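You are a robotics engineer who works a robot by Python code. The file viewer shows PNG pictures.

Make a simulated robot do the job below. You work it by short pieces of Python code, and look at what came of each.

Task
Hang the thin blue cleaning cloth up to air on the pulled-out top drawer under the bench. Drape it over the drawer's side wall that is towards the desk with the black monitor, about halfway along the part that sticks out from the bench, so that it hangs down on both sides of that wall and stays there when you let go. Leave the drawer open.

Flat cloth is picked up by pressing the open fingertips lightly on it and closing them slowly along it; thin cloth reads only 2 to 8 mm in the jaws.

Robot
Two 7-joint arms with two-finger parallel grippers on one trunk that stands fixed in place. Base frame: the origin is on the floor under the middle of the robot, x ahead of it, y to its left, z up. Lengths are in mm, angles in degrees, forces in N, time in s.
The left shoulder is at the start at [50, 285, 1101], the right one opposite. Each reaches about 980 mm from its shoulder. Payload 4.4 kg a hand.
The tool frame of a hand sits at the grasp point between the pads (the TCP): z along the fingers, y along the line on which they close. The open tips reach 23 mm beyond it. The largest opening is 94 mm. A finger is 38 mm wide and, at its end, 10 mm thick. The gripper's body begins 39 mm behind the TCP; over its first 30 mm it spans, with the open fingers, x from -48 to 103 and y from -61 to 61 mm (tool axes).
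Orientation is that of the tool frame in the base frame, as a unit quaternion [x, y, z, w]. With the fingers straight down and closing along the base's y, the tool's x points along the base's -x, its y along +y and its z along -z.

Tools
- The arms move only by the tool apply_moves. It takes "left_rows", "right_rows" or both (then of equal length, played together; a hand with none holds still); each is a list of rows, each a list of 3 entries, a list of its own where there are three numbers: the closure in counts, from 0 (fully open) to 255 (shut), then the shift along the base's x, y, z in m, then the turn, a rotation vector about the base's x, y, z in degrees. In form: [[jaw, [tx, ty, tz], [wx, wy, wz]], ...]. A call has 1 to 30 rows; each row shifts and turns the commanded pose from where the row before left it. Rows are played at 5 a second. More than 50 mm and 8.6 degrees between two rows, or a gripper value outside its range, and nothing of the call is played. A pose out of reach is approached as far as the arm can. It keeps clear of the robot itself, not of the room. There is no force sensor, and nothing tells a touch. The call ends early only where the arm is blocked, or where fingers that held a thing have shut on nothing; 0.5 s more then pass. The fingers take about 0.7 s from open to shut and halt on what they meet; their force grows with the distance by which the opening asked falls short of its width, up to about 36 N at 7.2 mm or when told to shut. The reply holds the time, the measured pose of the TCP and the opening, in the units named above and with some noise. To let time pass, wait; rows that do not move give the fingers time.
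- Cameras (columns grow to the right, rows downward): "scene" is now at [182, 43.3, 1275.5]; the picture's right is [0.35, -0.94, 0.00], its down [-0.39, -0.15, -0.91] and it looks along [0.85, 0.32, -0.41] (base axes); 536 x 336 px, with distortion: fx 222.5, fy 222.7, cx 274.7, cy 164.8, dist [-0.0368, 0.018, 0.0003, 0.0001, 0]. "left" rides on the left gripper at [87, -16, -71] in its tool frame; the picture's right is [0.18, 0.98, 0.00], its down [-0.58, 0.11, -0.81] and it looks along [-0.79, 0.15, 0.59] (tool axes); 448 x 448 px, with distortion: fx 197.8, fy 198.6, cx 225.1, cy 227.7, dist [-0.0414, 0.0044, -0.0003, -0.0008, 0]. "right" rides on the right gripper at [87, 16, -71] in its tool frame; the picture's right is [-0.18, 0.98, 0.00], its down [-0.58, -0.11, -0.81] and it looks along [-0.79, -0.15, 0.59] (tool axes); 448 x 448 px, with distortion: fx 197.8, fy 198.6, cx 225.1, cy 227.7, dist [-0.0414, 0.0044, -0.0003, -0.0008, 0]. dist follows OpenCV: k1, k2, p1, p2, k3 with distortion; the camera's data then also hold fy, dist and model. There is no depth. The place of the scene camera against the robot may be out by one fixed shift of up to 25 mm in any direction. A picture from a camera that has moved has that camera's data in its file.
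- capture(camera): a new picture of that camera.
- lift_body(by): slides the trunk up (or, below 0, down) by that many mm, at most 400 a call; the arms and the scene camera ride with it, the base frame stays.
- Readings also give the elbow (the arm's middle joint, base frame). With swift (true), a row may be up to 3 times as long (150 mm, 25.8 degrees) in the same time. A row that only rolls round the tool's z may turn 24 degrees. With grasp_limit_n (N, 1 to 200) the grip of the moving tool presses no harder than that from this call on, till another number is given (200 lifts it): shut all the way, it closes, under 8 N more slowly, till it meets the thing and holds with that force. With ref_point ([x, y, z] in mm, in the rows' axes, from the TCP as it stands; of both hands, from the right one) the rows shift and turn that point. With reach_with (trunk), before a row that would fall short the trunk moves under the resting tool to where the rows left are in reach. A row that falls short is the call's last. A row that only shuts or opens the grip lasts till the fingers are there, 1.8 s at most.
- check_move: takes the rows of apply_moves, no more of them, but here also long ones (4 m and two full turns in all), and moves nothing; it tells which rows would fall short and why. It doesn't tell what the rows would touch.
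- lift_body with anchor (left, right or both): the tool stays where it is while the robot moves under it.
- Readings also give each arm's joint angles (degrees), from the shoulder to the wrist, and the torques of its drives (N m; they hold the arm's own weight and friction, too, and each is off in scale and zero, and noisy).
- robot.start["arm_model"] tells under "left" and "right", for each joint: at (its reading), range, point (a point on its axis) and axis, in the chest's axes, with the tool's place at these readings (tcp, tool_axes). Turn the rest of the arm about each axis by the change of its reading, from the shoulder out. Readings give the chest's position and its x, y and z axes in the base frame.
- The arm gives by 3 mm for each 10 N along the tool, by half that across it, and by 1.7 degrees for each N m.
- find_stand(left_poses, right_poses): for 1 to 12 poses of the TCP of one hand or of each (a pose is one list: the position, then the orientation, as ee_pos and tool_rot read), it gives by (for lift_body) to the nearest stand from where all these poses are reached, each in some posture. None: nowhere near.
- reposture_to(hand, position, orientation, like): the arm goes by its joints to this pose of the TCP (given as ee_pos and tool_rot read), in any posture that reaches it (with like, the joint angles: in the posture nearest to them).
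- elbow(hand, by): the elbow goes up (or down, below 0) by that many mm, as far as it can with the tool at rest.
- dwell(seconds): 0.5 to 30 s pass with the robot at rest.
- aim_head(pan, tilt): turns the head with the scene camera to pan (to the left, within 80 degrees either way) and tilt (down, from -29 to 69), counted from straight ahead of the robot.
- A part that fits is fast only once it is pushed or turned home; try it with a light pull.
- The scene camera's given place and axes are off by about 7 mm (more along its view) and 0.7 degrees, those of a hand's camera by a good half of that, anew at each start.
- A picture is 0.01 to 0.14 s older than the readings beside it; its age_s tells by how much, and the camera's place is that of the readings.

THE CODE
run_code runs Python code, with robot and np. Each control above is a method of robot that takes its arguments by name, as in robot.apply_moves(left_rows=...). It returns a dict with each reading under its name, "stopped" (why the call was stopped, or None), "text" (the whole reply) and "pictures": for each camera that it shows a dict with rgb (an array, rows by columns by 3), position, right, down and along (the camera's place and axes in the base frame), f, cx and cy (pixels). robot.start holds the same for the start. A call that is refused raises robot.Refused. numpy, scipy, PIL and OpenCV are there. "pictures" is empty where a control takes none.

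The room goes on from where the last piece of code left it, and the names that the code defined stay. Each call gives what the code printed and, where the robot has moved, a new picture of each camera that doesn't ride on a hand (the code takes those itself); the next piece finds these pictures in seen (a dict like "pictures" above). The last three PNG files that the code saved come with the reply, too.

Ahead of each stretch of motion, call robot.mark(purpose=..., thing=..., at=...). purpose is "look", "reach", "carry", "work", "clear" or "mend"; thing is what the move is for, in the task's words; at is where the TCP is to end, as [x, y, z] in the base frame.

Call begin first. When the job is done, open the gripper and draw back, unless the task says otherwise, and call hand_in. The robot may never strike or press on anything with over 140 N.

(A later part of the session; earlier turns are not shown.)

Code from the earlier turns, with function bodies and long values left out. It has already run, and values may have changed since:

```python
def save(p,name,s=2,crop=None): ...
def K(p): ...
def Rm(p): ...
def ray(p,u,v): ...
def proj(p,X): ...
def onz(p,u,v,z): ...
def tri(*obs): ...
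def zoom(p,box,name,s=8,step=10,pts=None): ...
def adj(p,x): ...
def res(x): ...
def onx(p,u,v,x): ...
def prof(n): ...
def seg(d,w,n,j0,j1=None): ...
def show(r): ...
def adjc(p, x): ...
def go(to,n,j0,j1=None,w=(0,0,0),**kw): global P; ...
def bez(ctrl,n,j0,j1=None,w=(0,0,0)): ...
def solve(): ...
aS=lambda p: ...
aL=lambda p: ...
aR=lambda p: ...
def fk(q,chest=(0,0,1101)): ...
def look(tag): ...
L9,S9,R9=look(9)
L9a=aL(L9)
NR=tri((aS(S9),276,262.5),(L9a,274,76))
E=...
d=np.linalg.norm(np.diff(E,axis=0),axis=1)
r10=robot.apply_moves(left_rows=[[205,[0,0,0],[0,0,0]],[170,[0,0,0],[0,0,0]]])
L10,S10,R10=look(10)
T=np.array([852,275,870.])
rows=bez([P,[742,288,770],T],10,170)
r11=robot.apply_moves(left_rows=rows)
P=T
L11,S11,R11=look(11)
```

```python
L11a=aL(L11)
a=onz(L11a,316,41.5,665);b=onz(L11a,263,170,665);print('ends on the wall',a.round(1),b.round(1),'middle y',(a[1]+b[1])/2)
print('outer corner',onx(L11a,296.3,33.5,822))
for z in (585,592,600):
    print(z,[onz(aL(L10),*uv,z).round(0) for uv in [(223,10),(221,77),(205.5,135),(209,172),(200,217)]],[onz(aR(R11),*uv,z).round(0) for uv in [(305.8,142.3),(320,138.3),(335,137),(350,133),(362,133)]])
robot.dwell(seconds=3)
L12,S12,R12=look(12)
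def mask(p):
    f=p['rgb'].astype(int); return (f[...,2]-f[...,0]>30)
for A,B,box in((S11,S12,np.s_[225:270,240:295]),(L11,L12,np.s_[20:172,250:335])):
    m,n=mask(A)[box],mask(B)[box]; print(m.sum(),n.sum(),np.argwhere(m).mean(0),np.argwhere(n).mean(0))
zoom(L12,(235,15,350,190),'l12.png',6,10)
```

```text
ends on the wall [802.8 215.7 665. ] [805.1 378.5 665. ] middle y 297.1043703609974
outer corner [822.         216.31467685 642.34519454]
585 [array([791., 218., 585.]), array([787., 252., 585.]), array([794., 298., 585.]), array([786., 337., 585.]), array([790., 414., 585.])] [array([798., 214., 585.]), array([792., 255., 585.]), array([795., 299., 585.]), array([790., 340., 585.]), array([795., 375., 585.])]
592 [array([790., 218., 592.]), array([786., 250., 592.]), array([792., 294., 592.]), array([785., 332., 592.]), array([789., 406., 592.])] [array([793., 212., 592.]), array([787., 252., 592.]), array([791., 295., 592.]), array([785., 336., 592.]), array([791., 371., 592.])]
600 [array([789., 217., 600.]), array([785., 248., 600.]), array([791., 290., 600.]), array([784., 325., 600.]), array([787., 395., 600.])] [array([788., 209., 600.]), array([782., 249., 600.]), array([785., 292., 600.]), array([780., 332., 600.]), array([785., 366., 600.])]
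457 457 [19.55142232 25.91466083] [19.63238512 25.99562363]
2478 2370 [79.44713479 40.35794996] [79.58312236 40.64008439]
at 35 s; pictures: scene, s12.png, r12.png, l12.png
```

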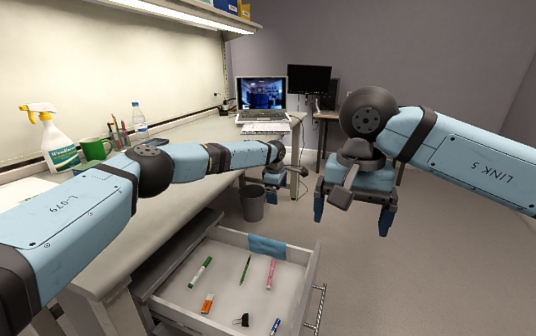

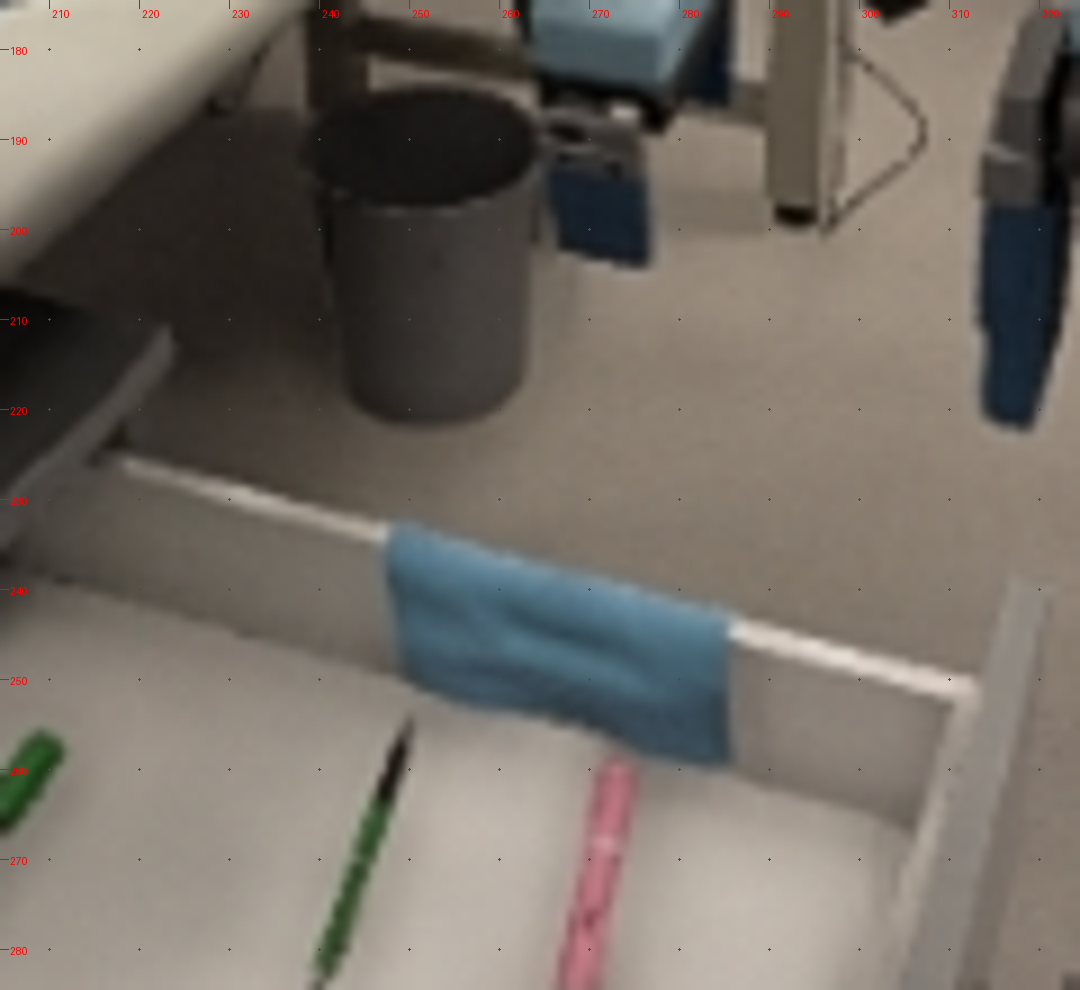

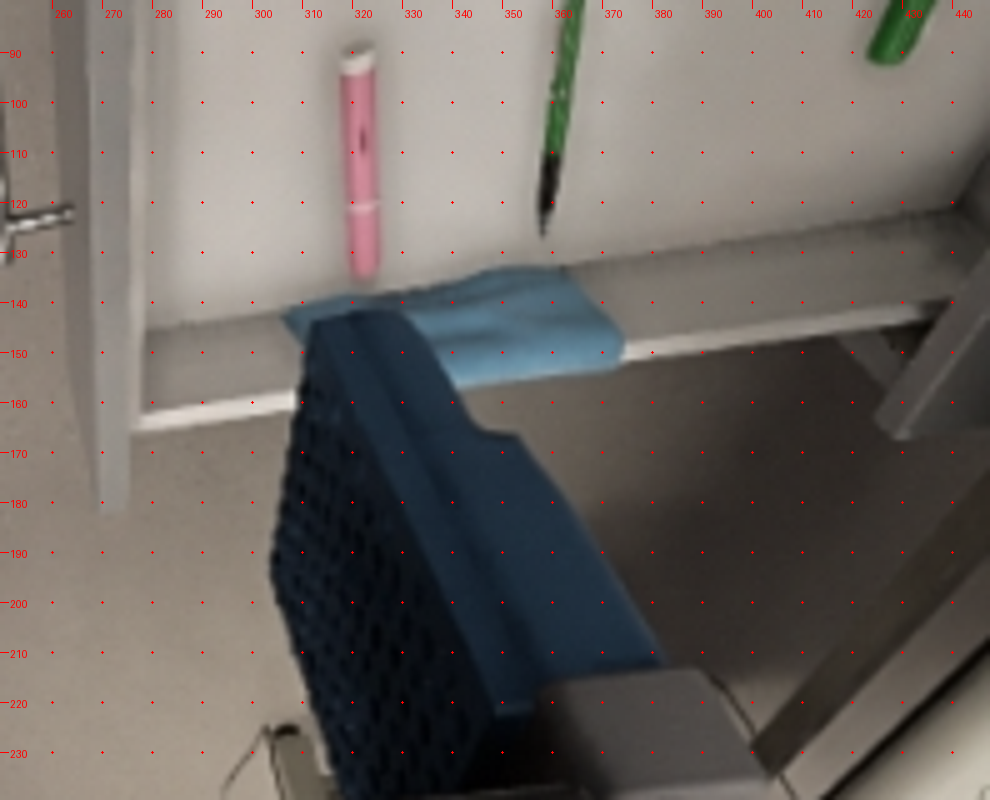

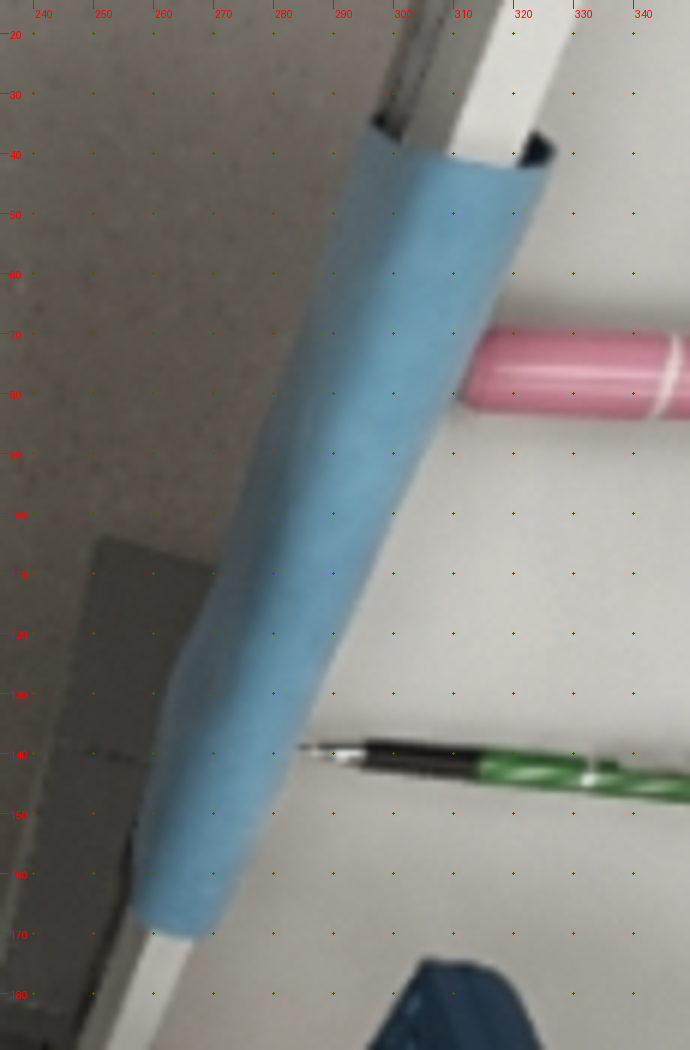

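Request:
hand_in()

```text
Handed in.
```

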